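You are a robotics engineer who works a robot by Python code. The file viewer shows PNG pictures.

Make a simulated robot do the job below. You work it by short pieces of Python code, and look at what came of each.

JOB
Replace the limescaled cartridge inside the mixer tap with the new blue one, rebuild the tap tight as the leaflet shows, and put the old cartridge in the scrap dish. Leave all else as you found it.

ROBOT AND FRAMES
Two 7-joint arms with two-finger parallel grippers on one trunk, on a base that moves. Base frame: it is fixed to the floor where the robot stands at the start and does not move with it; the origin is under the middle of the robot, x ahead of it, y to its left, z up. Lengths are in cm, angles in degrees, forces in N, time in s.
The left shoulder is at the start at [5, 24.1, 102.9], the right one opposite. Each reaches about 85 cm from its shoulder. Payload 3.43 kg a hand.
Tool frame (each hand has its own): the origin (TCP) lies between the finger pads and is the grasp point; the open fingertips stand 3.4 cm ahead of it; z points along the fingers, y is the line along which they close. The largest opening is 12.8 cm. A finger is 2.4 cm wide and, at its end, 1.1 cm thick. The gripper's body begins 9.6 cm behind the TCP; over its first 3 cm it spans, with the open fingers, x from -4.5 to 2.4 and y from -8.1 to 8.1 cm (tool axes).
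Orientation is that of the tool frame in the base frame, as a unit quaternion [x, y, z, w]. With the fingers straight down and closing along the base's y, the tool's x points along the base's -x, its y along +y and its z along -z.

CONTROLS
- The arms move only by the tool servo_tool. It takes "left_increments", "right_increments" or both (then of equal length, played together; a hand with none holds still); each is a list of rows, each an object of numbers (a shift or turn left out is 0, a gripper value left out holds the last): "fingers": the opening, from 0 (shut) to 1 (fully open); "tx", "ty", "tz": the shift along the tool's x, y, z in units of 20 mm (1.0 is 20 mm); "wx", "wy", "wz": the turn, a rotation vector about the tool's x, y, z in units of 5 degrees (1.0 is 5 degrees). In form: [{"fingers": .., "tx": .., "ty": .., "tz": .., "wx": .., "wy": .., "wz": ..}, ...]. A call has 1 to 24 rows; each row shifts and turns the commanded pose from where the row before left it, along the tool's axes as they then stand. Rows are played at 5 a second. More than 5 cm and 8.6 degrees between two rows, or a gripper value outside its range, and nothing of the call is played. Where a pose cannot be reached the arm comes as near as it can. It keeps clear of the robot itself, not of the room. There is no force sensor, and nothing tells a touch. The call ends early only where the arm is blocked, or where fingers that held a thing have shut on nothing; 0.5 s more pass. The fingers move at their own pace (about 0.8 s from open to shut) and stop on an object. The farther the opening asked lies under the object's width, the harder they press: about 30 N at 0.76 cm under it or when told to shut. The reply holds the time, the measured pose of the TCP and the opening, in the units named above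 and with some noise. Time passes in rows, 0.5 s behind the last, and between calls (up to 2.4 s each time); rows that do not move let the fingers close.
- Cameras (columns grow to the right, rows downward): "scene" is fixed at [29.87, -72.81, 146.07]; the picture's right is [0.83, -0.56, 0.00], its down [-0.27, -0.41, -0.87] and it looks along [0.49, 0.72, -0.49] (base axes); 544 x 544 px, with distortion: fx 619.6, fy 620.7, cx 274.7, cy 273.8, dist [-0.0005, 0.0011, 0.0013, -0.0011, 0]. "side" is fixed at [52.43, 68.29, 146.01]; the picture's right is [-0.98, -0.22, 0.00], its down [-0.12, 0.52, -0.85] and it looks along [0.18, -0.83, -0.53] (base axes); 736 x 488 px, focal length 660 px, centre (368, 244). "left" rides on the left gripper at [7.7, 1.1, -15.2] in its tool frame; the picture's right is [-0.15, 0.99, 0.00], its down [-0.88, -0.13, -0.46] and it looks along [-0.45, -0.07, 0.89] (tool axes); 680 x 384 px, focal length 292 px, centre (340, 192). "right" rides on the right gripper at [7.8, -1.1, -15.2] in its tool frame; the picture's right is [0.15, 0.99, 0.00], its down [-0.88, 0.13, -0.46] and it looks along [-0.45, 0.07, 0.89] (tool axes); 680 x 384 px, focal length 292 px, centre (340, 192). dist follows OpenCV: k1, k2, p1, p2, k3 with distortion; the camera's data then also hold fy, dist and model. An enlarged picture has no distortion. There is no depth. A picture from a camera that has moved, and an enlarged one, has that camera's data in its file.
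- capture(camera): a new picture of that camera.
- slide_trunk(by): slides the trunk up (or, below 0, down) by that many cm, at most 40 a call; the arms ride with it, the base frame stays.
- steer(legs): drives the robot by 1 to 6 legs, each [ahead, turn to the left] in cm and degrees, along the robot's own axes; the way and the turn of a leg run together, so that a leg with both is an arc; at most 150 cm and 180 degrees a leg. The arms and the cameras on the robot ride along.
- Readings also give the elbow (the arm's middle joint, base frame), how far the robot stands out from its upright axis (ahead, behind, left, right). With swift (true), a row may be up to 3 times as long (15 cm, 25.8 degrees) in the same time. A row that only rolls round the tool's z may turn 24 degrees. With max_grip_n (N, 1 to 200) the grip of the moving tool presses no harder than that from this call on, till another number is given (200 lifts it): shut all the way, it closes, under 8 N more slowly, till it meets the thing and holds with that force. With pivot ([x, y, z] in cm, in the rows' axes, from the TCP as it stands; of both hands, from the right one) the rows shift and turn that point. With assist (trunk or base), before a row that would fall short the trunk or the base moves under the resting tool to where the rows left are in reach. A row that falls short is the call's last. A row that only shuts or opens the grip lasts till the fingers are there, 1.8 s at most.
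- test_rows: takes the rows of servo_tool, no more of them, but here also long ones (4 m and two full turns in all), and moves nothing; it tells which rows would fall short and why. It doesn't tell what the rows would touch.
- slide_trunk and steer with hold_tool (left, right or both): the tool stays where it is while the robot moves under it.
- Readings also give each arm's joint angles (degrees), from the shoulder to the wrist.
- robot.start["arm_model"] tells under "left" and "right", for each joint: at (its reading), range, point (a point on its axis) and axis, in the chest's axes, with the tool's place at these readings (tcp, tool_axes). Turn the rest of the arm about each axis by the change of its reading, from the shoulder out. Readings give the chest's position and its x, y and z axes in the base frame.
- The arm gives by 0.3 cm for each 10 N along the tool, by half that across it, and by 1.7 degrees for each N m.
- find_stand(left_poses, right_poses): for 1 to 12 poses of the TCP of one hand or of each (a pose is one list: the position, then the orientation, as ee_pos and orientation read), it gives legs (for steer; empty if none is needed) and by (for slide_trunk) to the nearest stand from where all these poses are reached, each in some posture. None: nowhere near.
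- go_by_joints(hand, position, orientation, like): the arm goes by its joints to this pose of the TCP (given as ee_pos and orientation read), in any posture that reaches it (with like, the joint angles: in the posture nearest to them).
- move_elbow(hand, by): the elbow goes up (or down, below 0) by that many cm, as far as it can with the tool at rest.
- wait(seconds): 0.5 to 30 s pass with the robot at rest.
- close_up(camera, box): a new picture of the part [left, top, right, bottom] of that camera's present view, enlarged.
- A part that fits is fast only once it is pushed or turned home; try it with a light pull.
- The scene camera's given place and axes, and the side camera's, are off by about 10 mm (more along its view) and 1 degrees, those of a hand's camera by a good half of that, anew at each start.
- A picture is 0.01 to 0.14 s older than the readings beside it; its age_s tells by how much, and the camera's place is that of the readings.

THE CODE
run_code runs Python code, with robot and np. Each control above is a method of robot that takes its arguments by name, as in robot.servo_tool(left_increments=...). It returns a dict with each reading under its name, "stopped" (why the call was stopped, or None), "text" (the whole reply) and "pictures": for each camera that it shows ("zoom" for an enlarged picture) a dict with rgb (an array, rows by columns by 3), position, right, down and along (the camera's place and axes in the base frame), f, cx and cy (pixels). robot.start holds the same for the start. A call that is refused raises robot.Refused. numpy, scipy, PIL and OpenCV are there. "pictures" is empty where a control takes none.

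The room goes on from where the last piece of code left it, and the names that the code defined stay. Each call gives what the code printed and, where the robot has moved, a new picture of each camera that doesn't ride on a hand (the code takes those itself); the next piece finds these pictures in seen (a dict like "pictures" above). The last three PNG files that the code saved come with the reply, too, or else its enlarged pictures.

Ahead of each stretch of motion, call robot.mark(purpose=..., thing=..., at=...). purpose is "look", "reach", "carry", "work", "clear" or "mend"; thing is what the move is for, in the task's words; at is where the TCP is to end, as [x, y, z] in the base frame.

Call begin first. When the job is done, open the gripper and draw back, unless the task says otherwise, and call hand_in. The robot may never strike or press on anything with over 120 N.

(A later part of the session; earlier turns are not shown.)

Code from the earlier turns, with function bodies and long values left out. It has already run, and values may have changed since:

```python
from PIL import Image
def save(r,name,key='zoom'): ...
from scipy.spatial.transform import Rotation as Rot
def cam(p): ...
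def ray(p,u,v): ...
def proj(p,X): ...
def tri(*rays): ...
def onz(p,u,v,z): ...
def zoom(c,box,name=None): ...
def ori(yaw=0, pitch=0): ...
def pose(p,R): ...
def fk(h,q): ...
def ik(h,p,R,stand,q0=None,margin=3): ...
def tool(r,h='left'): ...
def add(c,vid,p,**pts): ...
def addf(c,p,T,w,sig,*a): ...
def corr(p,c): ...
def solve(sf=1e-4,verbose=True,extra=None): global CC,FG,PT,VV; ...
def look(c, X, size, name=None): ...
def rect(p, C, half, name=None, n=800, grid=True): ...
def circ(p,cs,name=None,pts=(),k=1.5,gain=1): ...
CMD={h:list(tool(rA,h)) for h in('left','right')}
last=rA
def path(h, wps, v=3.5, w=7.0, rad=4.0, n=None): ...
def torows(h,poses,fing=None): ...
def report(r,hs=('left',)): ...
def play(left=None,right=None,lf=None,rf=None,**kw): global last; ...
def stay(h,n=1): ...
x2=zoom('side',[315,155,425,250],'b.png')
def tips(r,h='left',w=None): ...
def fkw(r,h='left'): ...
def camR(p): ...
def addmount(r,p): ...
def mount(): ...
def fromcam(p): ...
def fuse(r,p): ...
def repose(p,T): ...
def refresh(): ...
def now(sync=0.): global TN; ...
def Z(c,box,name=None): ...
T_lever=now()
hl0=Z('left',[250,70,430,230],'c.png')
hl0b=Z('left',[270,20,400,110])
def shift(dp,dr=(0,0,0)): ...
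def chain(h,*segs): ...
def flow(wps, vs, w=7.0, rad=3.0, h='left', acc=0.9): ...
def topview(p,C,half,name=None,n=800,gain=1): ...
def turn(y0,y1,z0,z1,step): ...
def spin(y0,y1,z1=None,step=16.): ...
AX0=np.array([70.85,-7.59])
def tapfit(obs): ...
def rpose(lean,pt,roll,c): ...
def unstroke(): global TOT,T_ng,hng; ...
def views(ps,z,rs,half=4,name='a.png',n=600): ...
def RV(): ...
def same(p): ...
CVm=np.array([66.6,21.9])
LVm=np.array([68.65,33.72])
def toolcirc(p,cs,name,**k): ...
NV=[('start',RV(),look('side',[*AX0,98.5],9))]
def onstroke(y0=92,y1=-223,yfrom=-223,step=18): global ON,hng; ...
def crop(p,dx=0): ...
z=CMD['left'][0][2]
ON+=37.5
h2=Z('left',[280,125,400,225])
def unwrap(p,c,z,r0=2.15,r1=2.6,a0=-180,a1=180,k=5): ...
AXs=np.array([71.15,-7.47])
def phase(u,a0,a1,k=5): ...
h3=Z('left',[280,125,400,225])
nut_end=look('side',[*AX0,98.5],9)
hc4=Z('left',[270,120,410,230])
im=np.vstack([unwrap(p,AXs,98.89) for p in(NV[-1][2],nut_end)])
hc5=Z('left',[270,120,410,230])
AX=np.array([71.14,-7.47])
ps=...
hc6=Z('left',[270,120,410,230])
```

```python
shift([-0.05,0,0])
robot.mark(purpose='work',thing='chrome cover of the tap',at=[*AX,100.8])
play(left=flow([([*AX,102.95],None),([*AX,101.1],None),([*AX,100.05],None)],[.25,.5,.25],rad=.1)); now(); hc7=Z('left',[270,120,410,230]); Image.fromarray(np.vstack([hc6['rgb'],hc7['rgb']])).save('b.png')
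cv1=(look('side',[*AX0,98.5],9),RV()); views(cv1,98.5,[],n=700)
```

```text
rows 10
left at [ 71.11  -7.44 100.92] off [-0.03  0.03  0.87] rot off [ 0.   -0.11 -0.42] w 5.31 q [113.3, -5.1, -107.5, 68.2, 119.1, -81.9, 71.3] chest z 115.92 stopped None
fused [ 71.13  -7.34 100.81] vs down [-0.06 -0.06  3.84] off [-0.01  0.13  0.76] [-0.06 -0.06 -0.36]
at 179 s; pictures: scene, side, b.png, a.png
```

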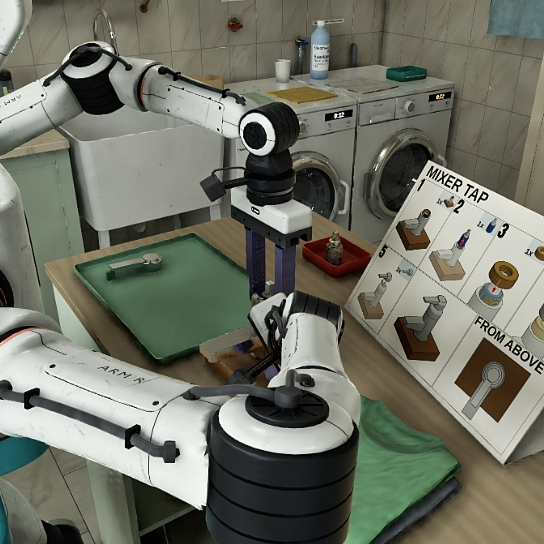

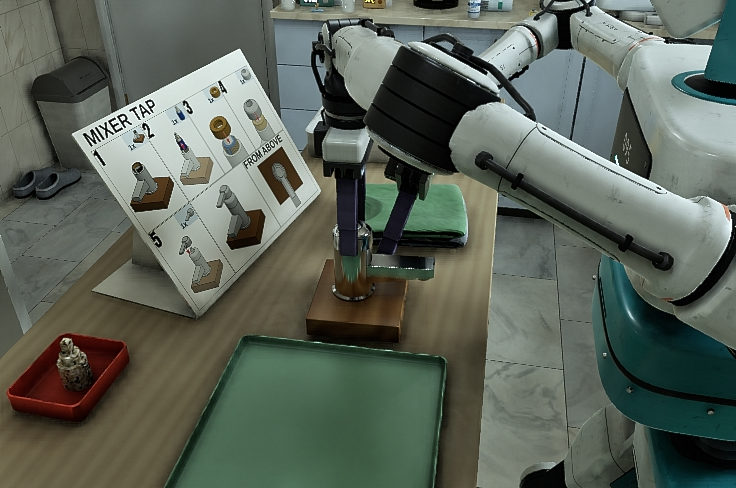

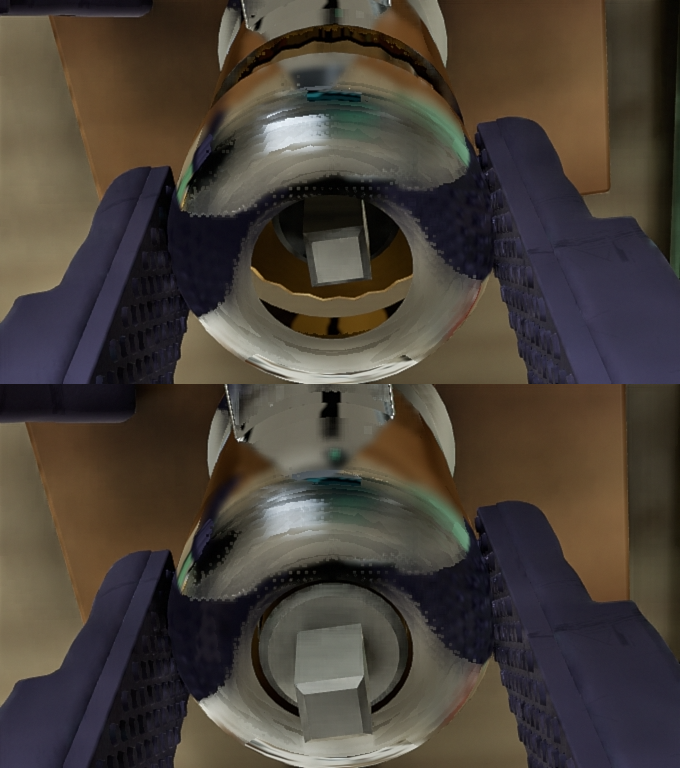

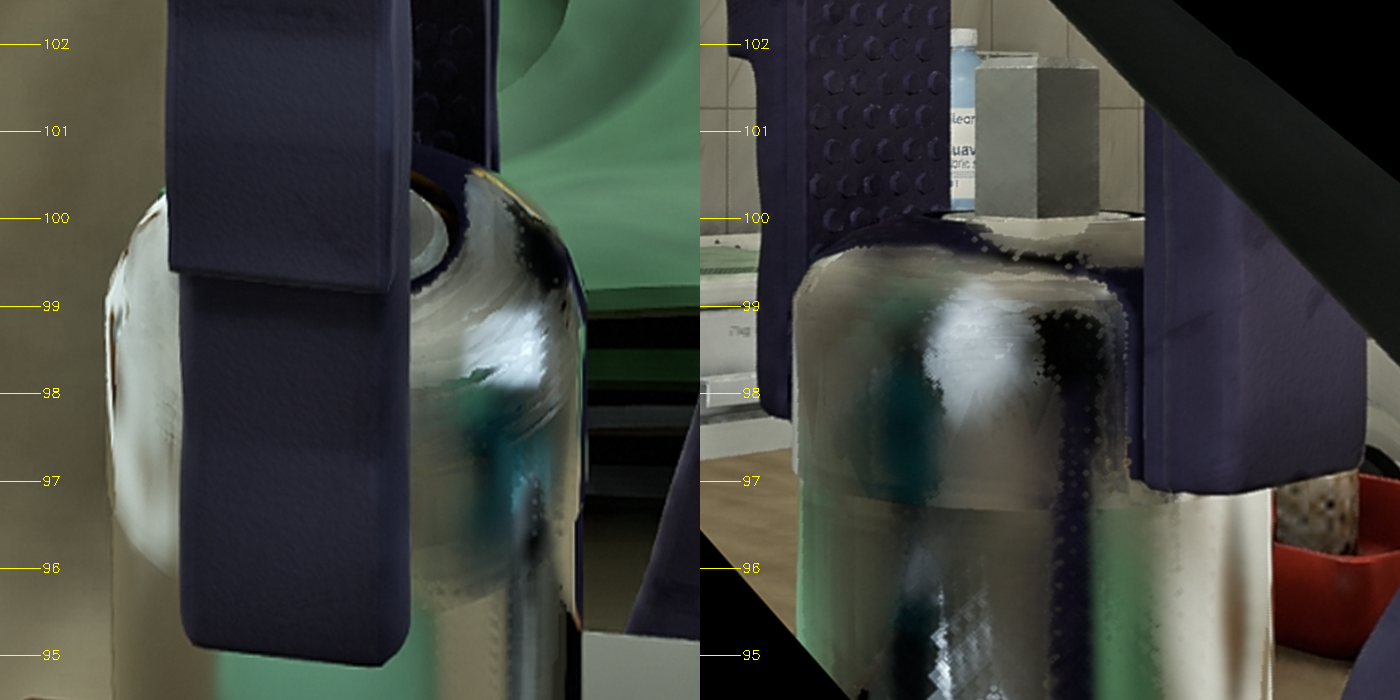

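```python
play(left=flow([([*AX,100.98],None)],[.25])); now(); hc8=Z('left',[270,120,410,230]); Image.fromarray(np.vstack([hc7['rgb'],hc8['rgb']])).save('b.png')
cv2_=(look('side',[*AX0,98.5],9),RV()); views(cv2_,98.5,[],n=700)
```

```text
rows 4
left at [ 71.11  -7.44 100.92] off [-0.03  0.03 -0.06] rot off [ 0.   -0.11 -0.42] w 5.31 q [113.4, -5.0, -107.2, 68.6, 119.0, -81.9, 71.6] chest z 115.89 stopped None
fused [ 71.1   -7.43 100.82] vs down [-0.08 -0.05  3.81] off [-0.04  0.04 -0.16] [-0.08 -0.06 -0.39]
at 180 s; pictures: scene, side, b.png, a.png
```

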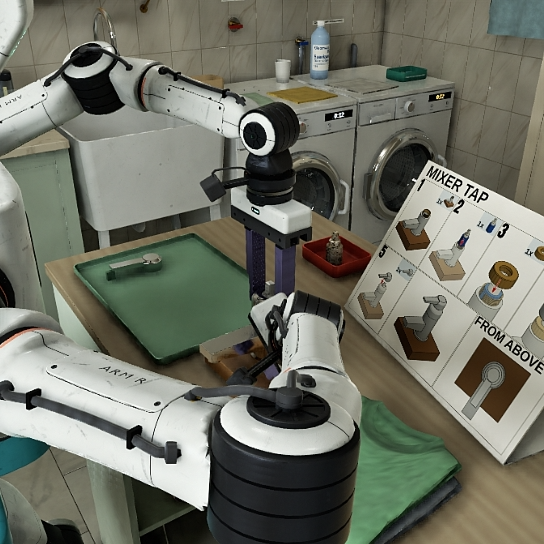

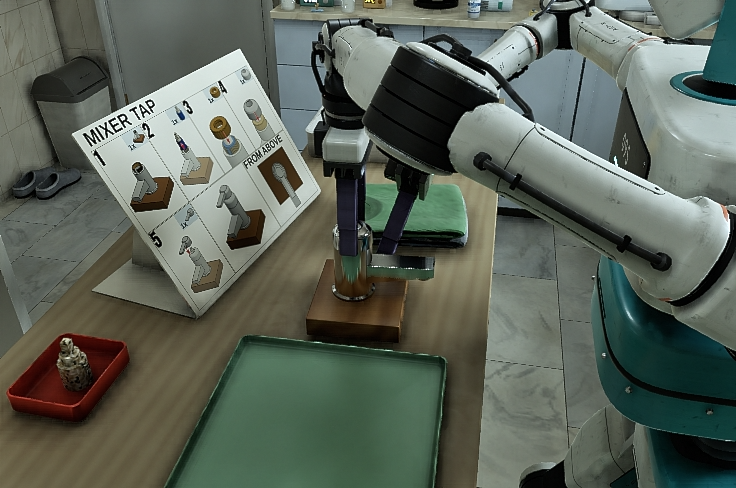

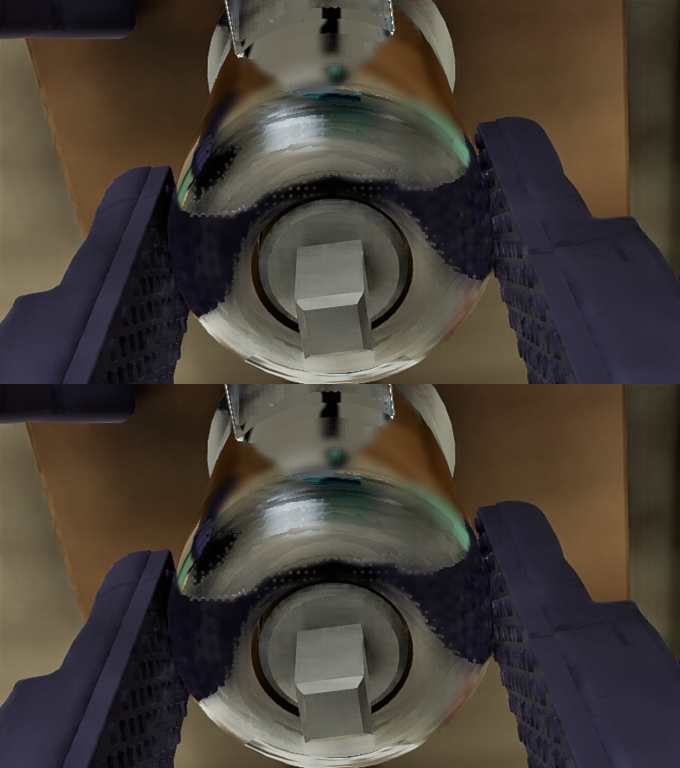

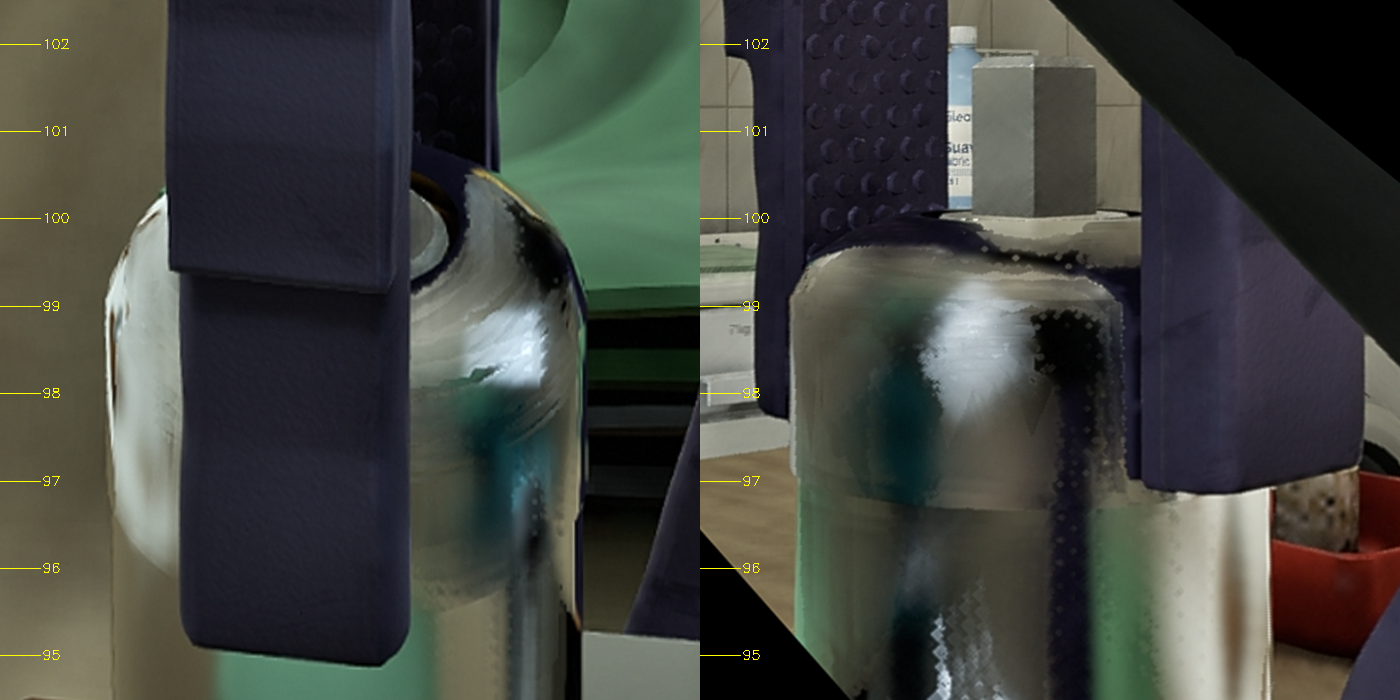

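```python
robot.mark(purpose='clear',thing='chrome cover of the tap',at=[*AX,108])
play(left=stay('left'),lf={0:7.4}); now(); hs=Z('left',[308,175,372,232],'b.png'); T_hs=TN
robot.mark(purpose='reach',thing='tap lever',at=[*LVm,90.2])
ps=flow([([*AX,108.5],None),([69.5,16,106],None),([*LVm,98],ori(2.05)),([*LVm,90.2],None)],[2.5,4.2,4.2,2.2])
play(left=ps,lf={6:6.3}); now()
hl2=Z('left',[250,0,430,230]); toolcirc(hl2,[(0.2,0,1.27,1.55)],'a.png',pts=[[8.68,.97,1.43],[8.68,-.97,1.43]])
```

```text
left at [ 71.06  -7.39 100.84] off [-0.08  0.08 -0.14] rot off [-0.11 -0.12  0.16] w 7.42 q [113.6, -5.0, -107.2, 68.7, 119.0, -81.9, 72.3] chest z 115.91 stopped None
fused [ 71.06  -7.48 100.86] vs down [-0.07 -0.17  4.34] off [-0.08 -0.01 -0.12] [-0.06 -0.17  0.14]
rows 20
left at [68.73 33.64 90.1 ] off [ 0.08 -0.08 -0.1 ] rot off [-0.12  0.23  0.01] w 6.31 q [110.8, 62.1, -120.4, 105.1, 96.6, -76.4, 41.7] chest z 115.9 stopped None
fused [68.73 33.66 90.17] vs down [-0.06  0.23  2.18] off [ 0.08 -0.06 -0.03] [-0.07  0.23  0.13]
at 185 s; pictures: scene, side, b.png, a.png
```

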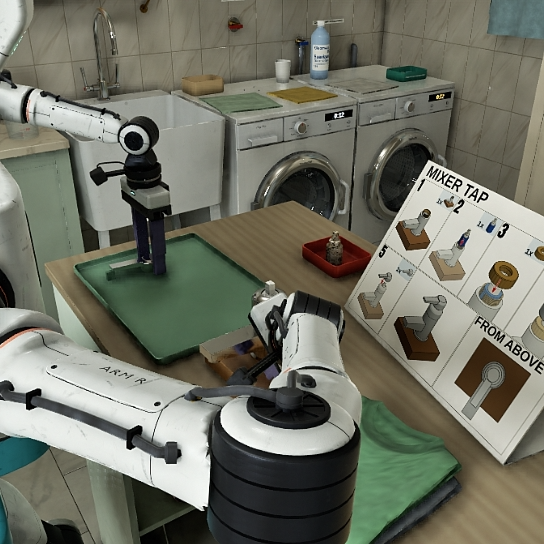

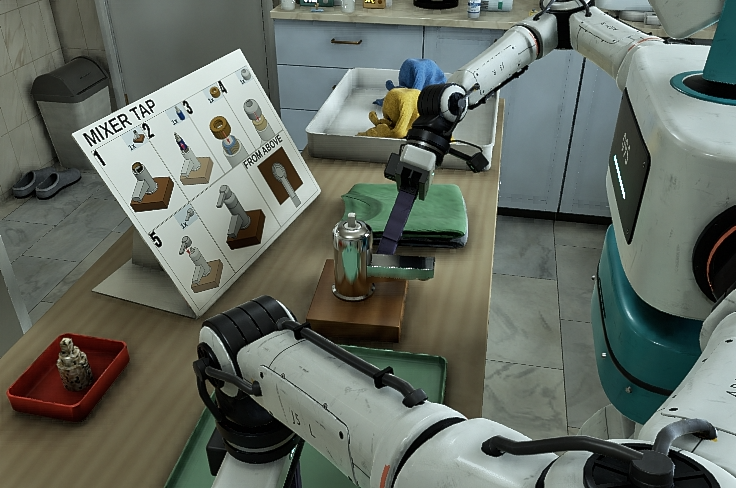

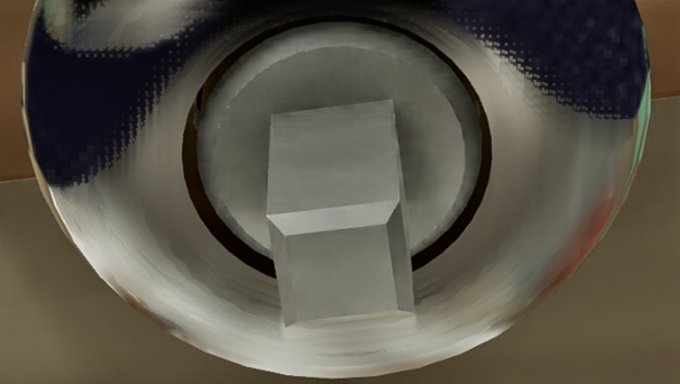

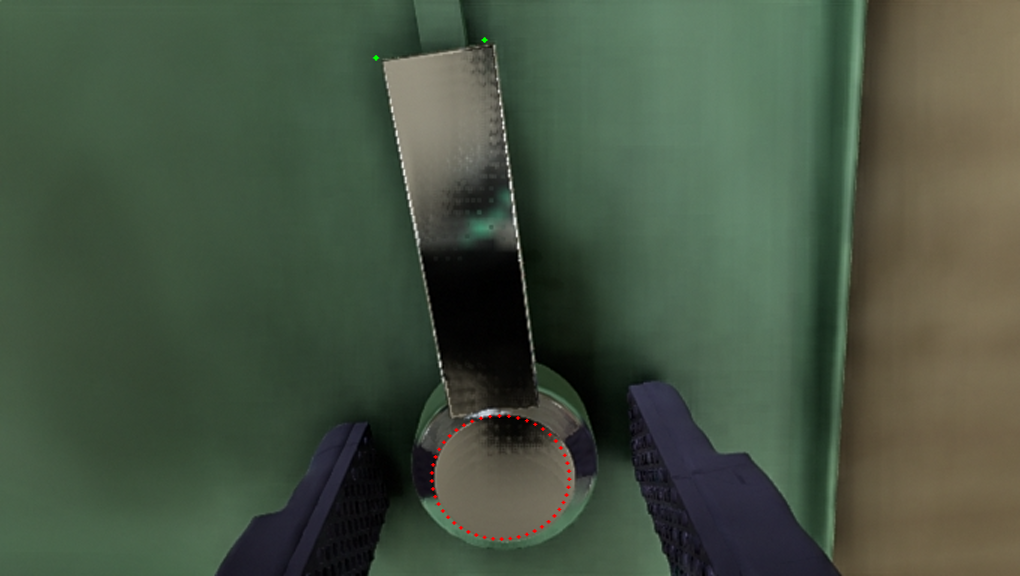

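```python
q=[onz(hs,u,v,101.58) for u,v in[(266,216),(400,201),(415,314),(284,328)]]
print(np.mean(q,0),[round(float(np.degrees(np.arctan2(*(q[(i+1)%4]-q[i])[1::-1]))%90),2) for i in range(4)])
play(left=stay('left'),lf={0:0}); T_lp=now(); hl3=Z('left',[250,70,430,230]); hl3b=Z('left',[270,20,400,110])
robot.mark(purpose='carry',thing='tap lever',at=[*AX,104.05])
AXl=AX+[0.04,0]
ps=flow([([*LVm,98],None),([69.5,16,107.5],None),([*AXl,110.5],ori(4.2)),([*AXl,106.0],None)],[2.5,4.2,4.2,1.3],rad=2.5)
play(left=ps); now(); hl4=Z('left',[250,70,430,230]); hl4b=Z('left',[270,20,400,110])
Image.fromarray(np.vstack([np.hstack([hl0b['rgb'],hl4b['rgb']]),np.hstack([hl0['rgb'],hl4['rgb']])])).save('b.png')
views([look('side',[*AX0,101],10),RV()],101,[2.15],n=700)
```

```text
[ 71.19  -7.3  101.58] [3.38, 3.67, 3.24, 3.27]
left at [68.62 33.69 90.15] off [-0.03 -0.03 -0.05] rot off [ 0.   -0.11 -0.33] w 4.3 q [110.8, 62.4, -120.3, 105.5, 96.2, -76.3, 41.4] chest z 115.9 stopped None
fused [68.7  33.65 90.21] vs down [-0.02 -0.11  1.64] off [ 0.05 -0.07  0.01] [-0.02 -0.11 -0.41]
rows 21
left at [ 71.17  -7.37 106.07] off [-0.01  0.1   0.07] rot off [ 0.11  0.23 -0.19] w 4.3 q [117.2, -5.9, -104.2, 63.5, 121.8, -88.4, 69.3] chest z 115.9 stopped None
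fused [ 71.23  -7.41 106.03] vs down [0.22 0.2  3.99] off [0.05 0.06 0.03] [ 0.22  0.2  -0.21]
at 191 s; pictures: scene, side, b.png, a.png
```

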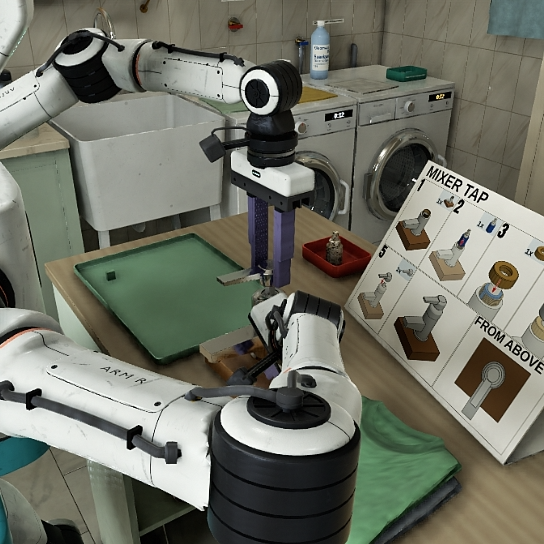

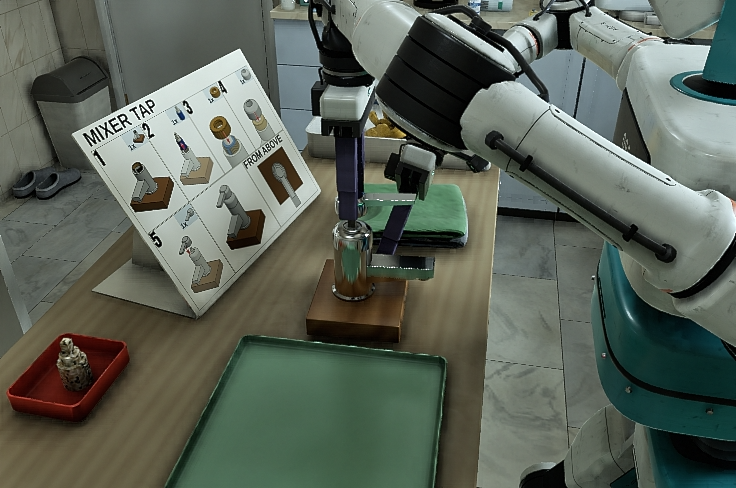

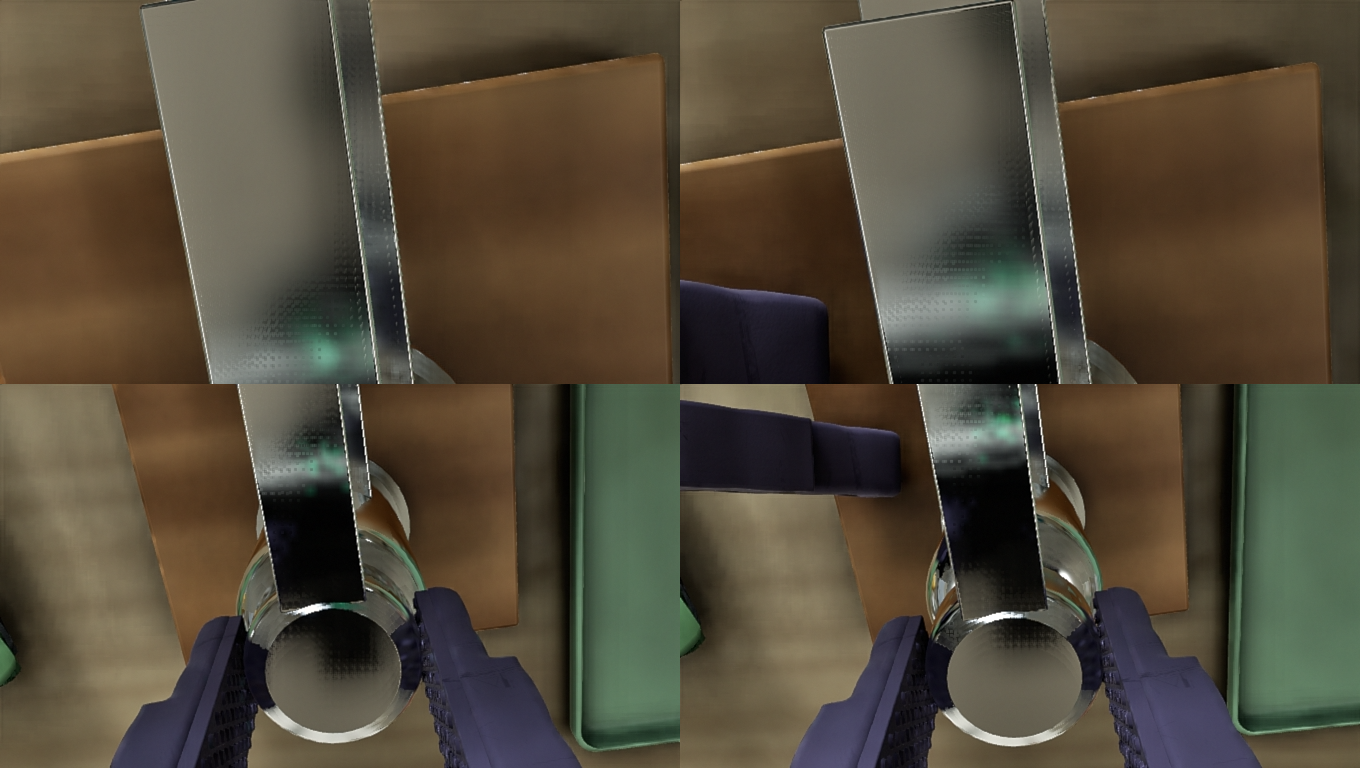

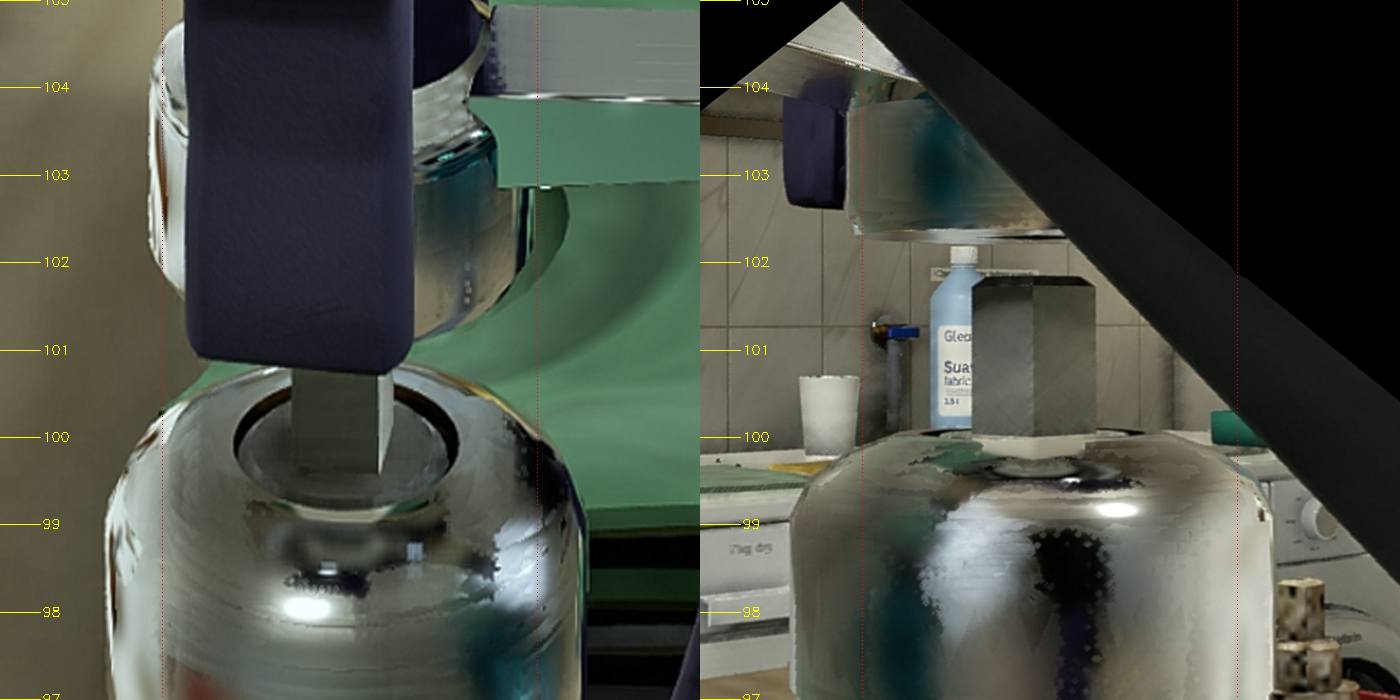

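```python
u1=look('scene',[67.5,-7.6,104],13,'a.png'); u2=look('side',[67.5,-7.6,103],9.5,'b.png')
Image.fromarray(np.vstack([np.hstack([hl3b['rgb'],hl4b['rgb']]),np.hstack([hl3['rgb'],hl4['rgb']])])).save('c.png')
for n in('lvL','lvR','top'):
    X=TN[0]+TN[1].apply(T_lever[1].inv().apply(PT[n]-T_lever[0])); print(n,X,proj(u1,X),proj(u2,X))
```

```text
lvL [ 62.5   -7.06 104.64] [ 75.01 294.11] [621.62 208.46]
lvR [ 62.63  -9.   104.64] [120.25 327.52] [629.68 160.86]
top [ 71.02  -7.46 104.77] [392.8  204.48] [189.22 149.6 ]
at 191 s; pictures: a.png, b.png, c.png
```

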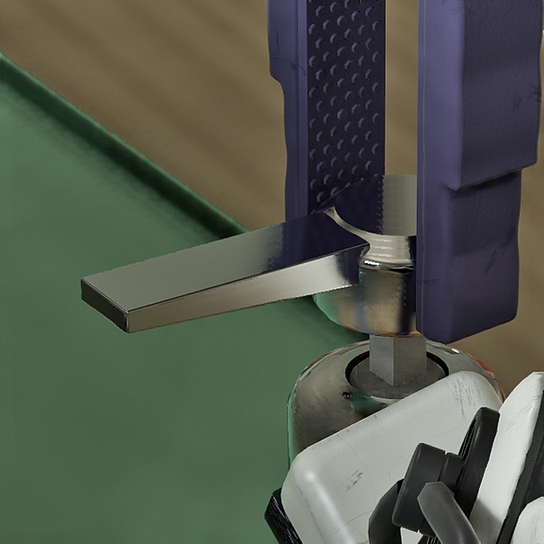

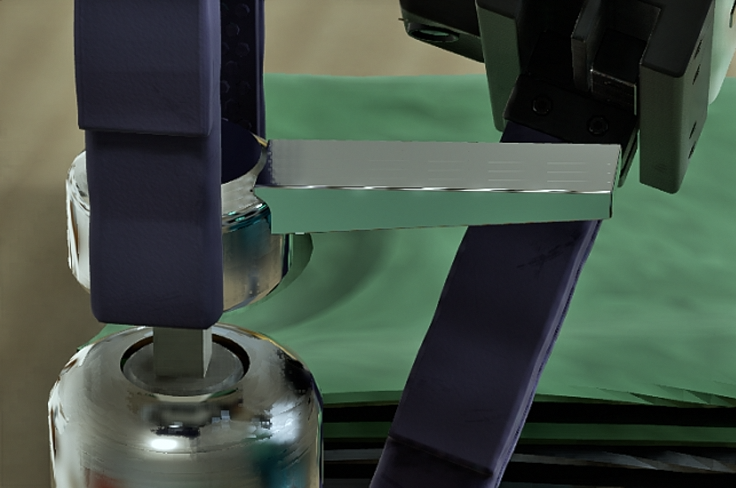

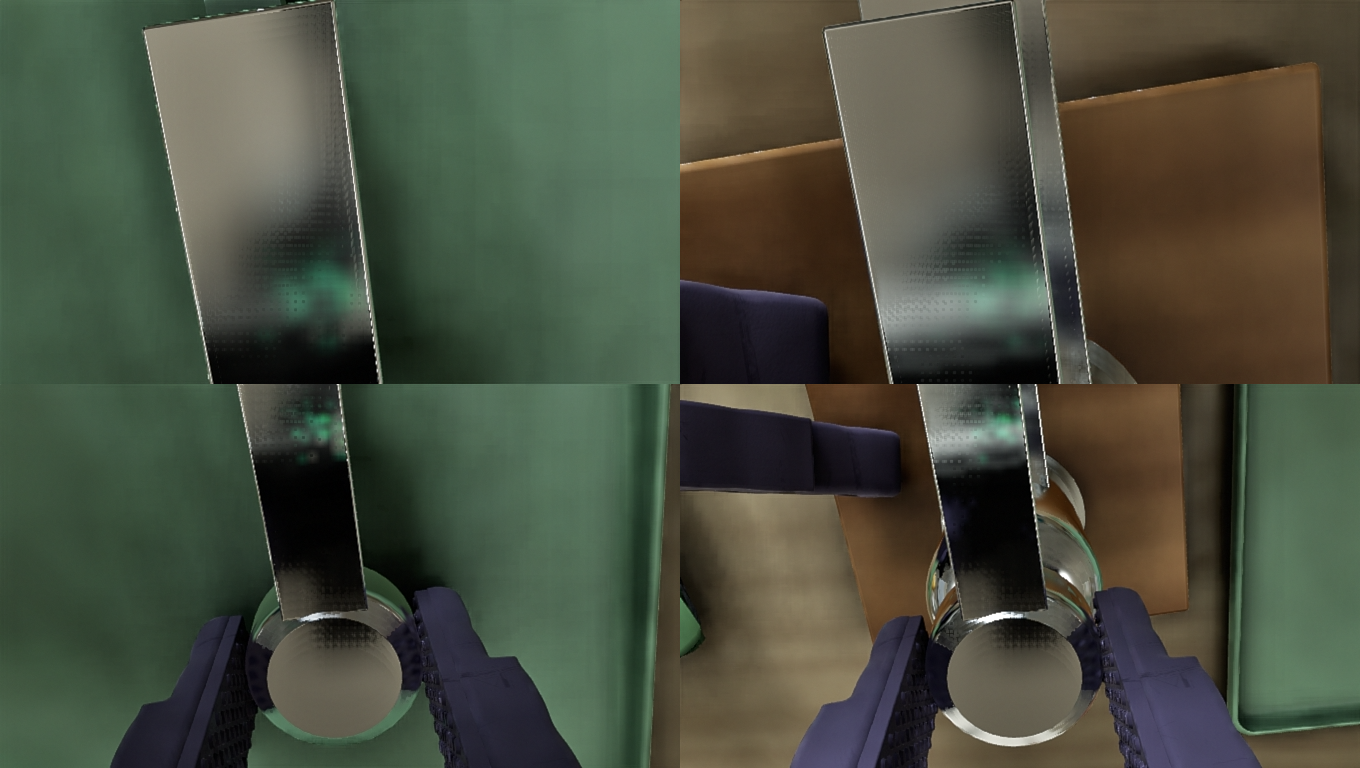

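```python
tL=tri(ray(u1,81,279),ray(u2,612,191)); tR=tri(ray(u1,126,311),ray(u2,621,145)); print(tL,tR)
def onplane(p,u,v,X,n):
    o,d=ray(p,u,v); return o+d*((X-o)@n)/(d@n)
n=Rot.from_euler('z',3.9,degrees=True).apply([0,1,0]); A=onplane(u2,612,191,tL[0],n); B=onplane(u2,256,186,tL[0],n); print(A,B,np.degrees(np.arctan2(A[2]-B[2],np.linalg.norm((A-B)[:2]))))
x2c=corr(x2,CC['side']); n0=Rot.from_euler('z',2.1,degrees=True).apply([0,1,0]); A0=onplane(x2c,612,320,PT['lvL'],n0); B0=onplane(x2c,348,299,PT['lvL'],n0); print(A0,B0,np.degrees(np.arctan2(A0[2]-B0[2],np.linalg.norm((A0-B0)[:2]))))
tilt=np.degrees(np.arctan2(A[2]-B[2],np.linalg.norm((A-B)[:2]))-np.arctan2(A0[2]-B0[2],np.linalg.norm((A0-B0)[:2])))
Rl=Rot.from_euler('z',3.9,degrees=True)*Rot.from_euler('y',tilt,degrees=True)*Rot.from_euler('z',-2.1,degrees=True)
sock=(tL[0]+tR[0])/2+Rl.apply(np.r_[AX0,100.3]-(PT['lvL']+PT['lvR'])/2); print('tilt',tilt,'socket',sock)
st=tri(ray(u1,393,387),ray(u2,205,378)); print(st)
circ(u1,[(*sock,2.15),(*AX,99.9,1.28)],'a.png',[np.r_[AX,99.95]+Rot.from_euler('z',3.6,degrees=True).apply([sx*.5,sy*.5,0]) for sx in(1,-1) for sy in(1,-1)],k=2.2); circ(u2,[(*sock,2.15),(*AX,99.9,1.28)],'b.png',[np.r_[AX,99.95]+Rot.from_euler('z',3.6,degrees=True).apply([sx*.5,sy*.5,0]) for sx in(1,-1) for sy in(1,-1)],k=2);
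```

```text
(array([ 62.68,  -7.05, 104.99]), [0.011373131884434895, 0.011373131884435974]) (array([ 62.81,  -8.95, 104.99]), [0.006848917416923992, 0.00684891741693342])
[ 62.69  -7.05 105.  ] [ 69.5   -6.59 104.59] 3.3888995808387654
[ 62.2   -6.9  102.61] [ 69.07  -6.65 102.57] 0.3664247708299539
tilt 3.022474810008812 socket [ 71.23  -7.46 102.21]
(array([70.87, -7.58, 99.64]), [0.10109840390265432, 0.10109840390268432])
at 191 s; pictures: a.png, b.png
```

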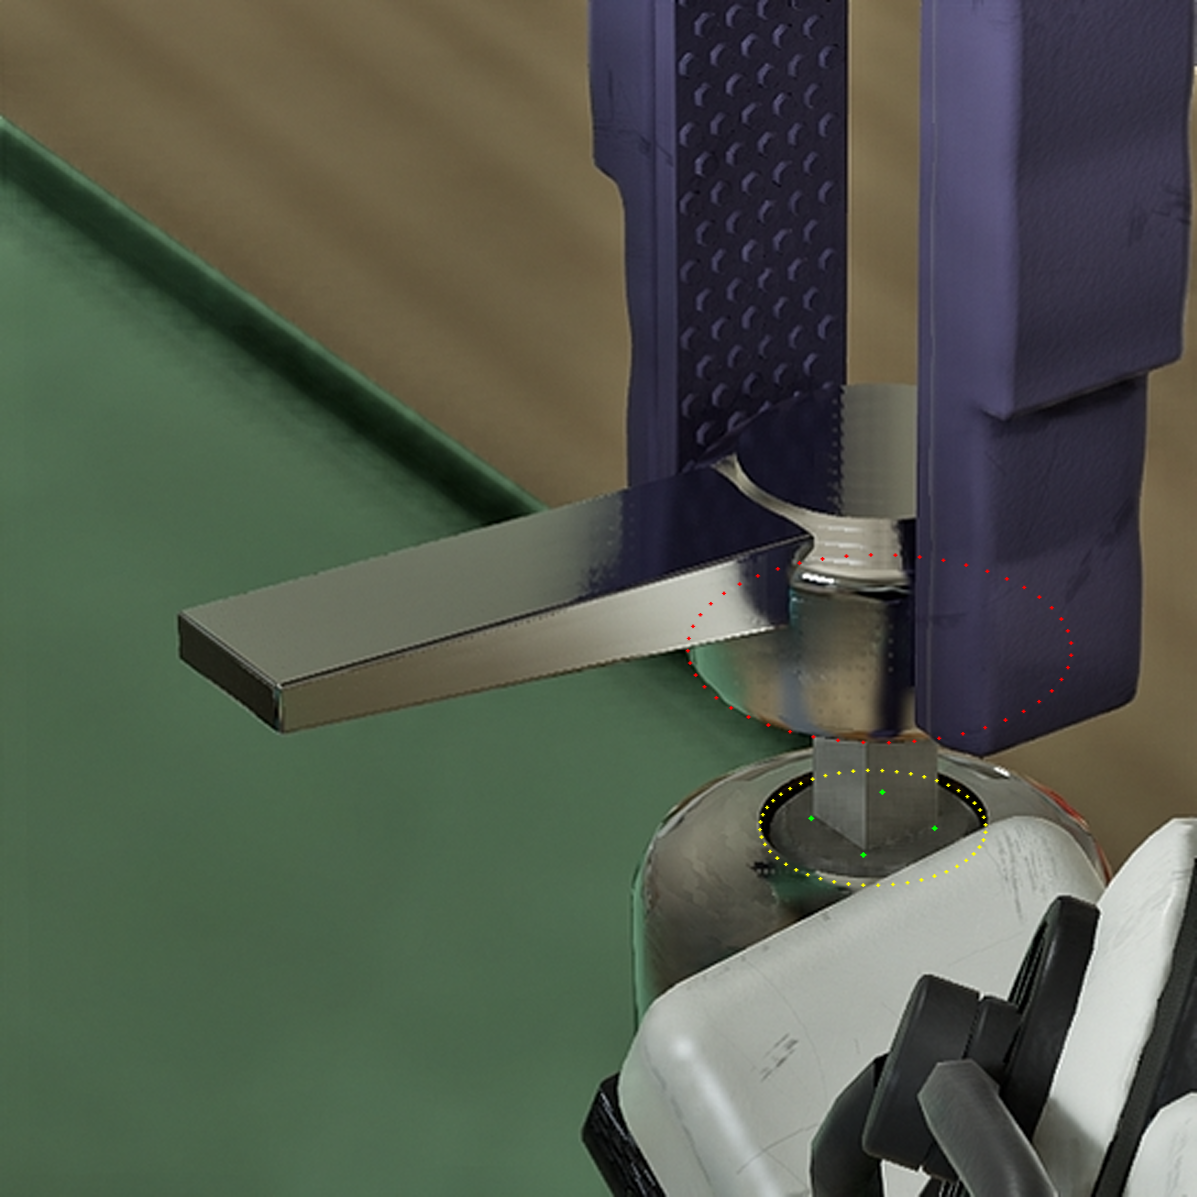

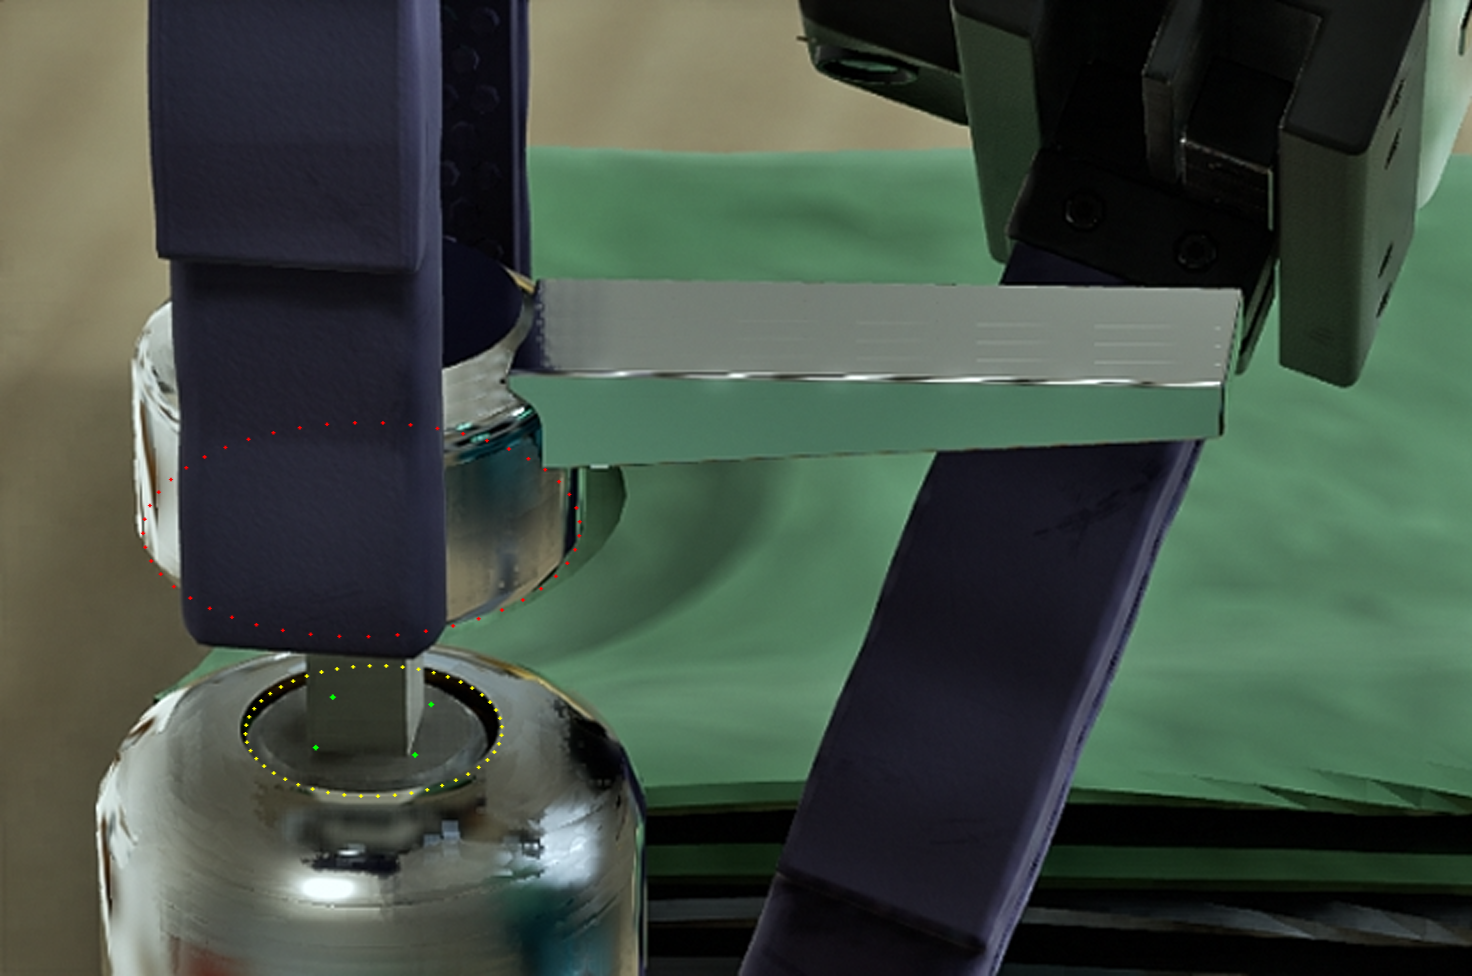

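```python
dR=Rot.from_euler('z',-0.4,degrees=True)*Rot.from_rotvec(-np.radians(3.0)*n)
stem=np.array([71.20,-7.41]); s0=np.array([71.24,-7.46,102.21]); s1=np.r_[stem,101.9]
p0,R0_=CMD['left']; pL=s1+dR.apply(p0-s0); RL=dR*R0_
play(left=path('left',[(pL,RL)],n=3)); now()
u1=look('scene',[67.5,-7.6,104],13); u2=look('side',[67.5,-7.6,103],9.5)
def lvpts(s,yaw): return [s+Rot.from_euler('z',yaw-2.1,degrees=True).apply(X-np.r_[AX0,100.3]) for X in(PT['lvL'],PT['lvR'],B0)]
circ(u1,[(*s1,2.15)],'a.png',lvpts(s1,3.5),k=2); circ(u2,[(*s1,2.15)],'b.png',lvpts(s1,3.5),k=1.8)
views([look('side',[*AX0,101],10),RV()],101,[2.15],n=700,name='c.png')
```

```text
left at [ 70.95  -7.44 105.55] off [ 0.01 -0.01 -0.13] rot off [0.02 0.25 0.1 ] w 4.3 q [118.3, -4.7, -104.6, 68.4, 119.8, -85.3, 72.2] chest z 115.9 stopped None
fused [ 70.94  -7.44 105.55] vs down [ 0.09 -2.78  3.91] off [-0.   -0.01 -0.13] [-0.    0.22  0.11]
at 192 s; pictures: scene, side, a.png, b.png, c.png
```

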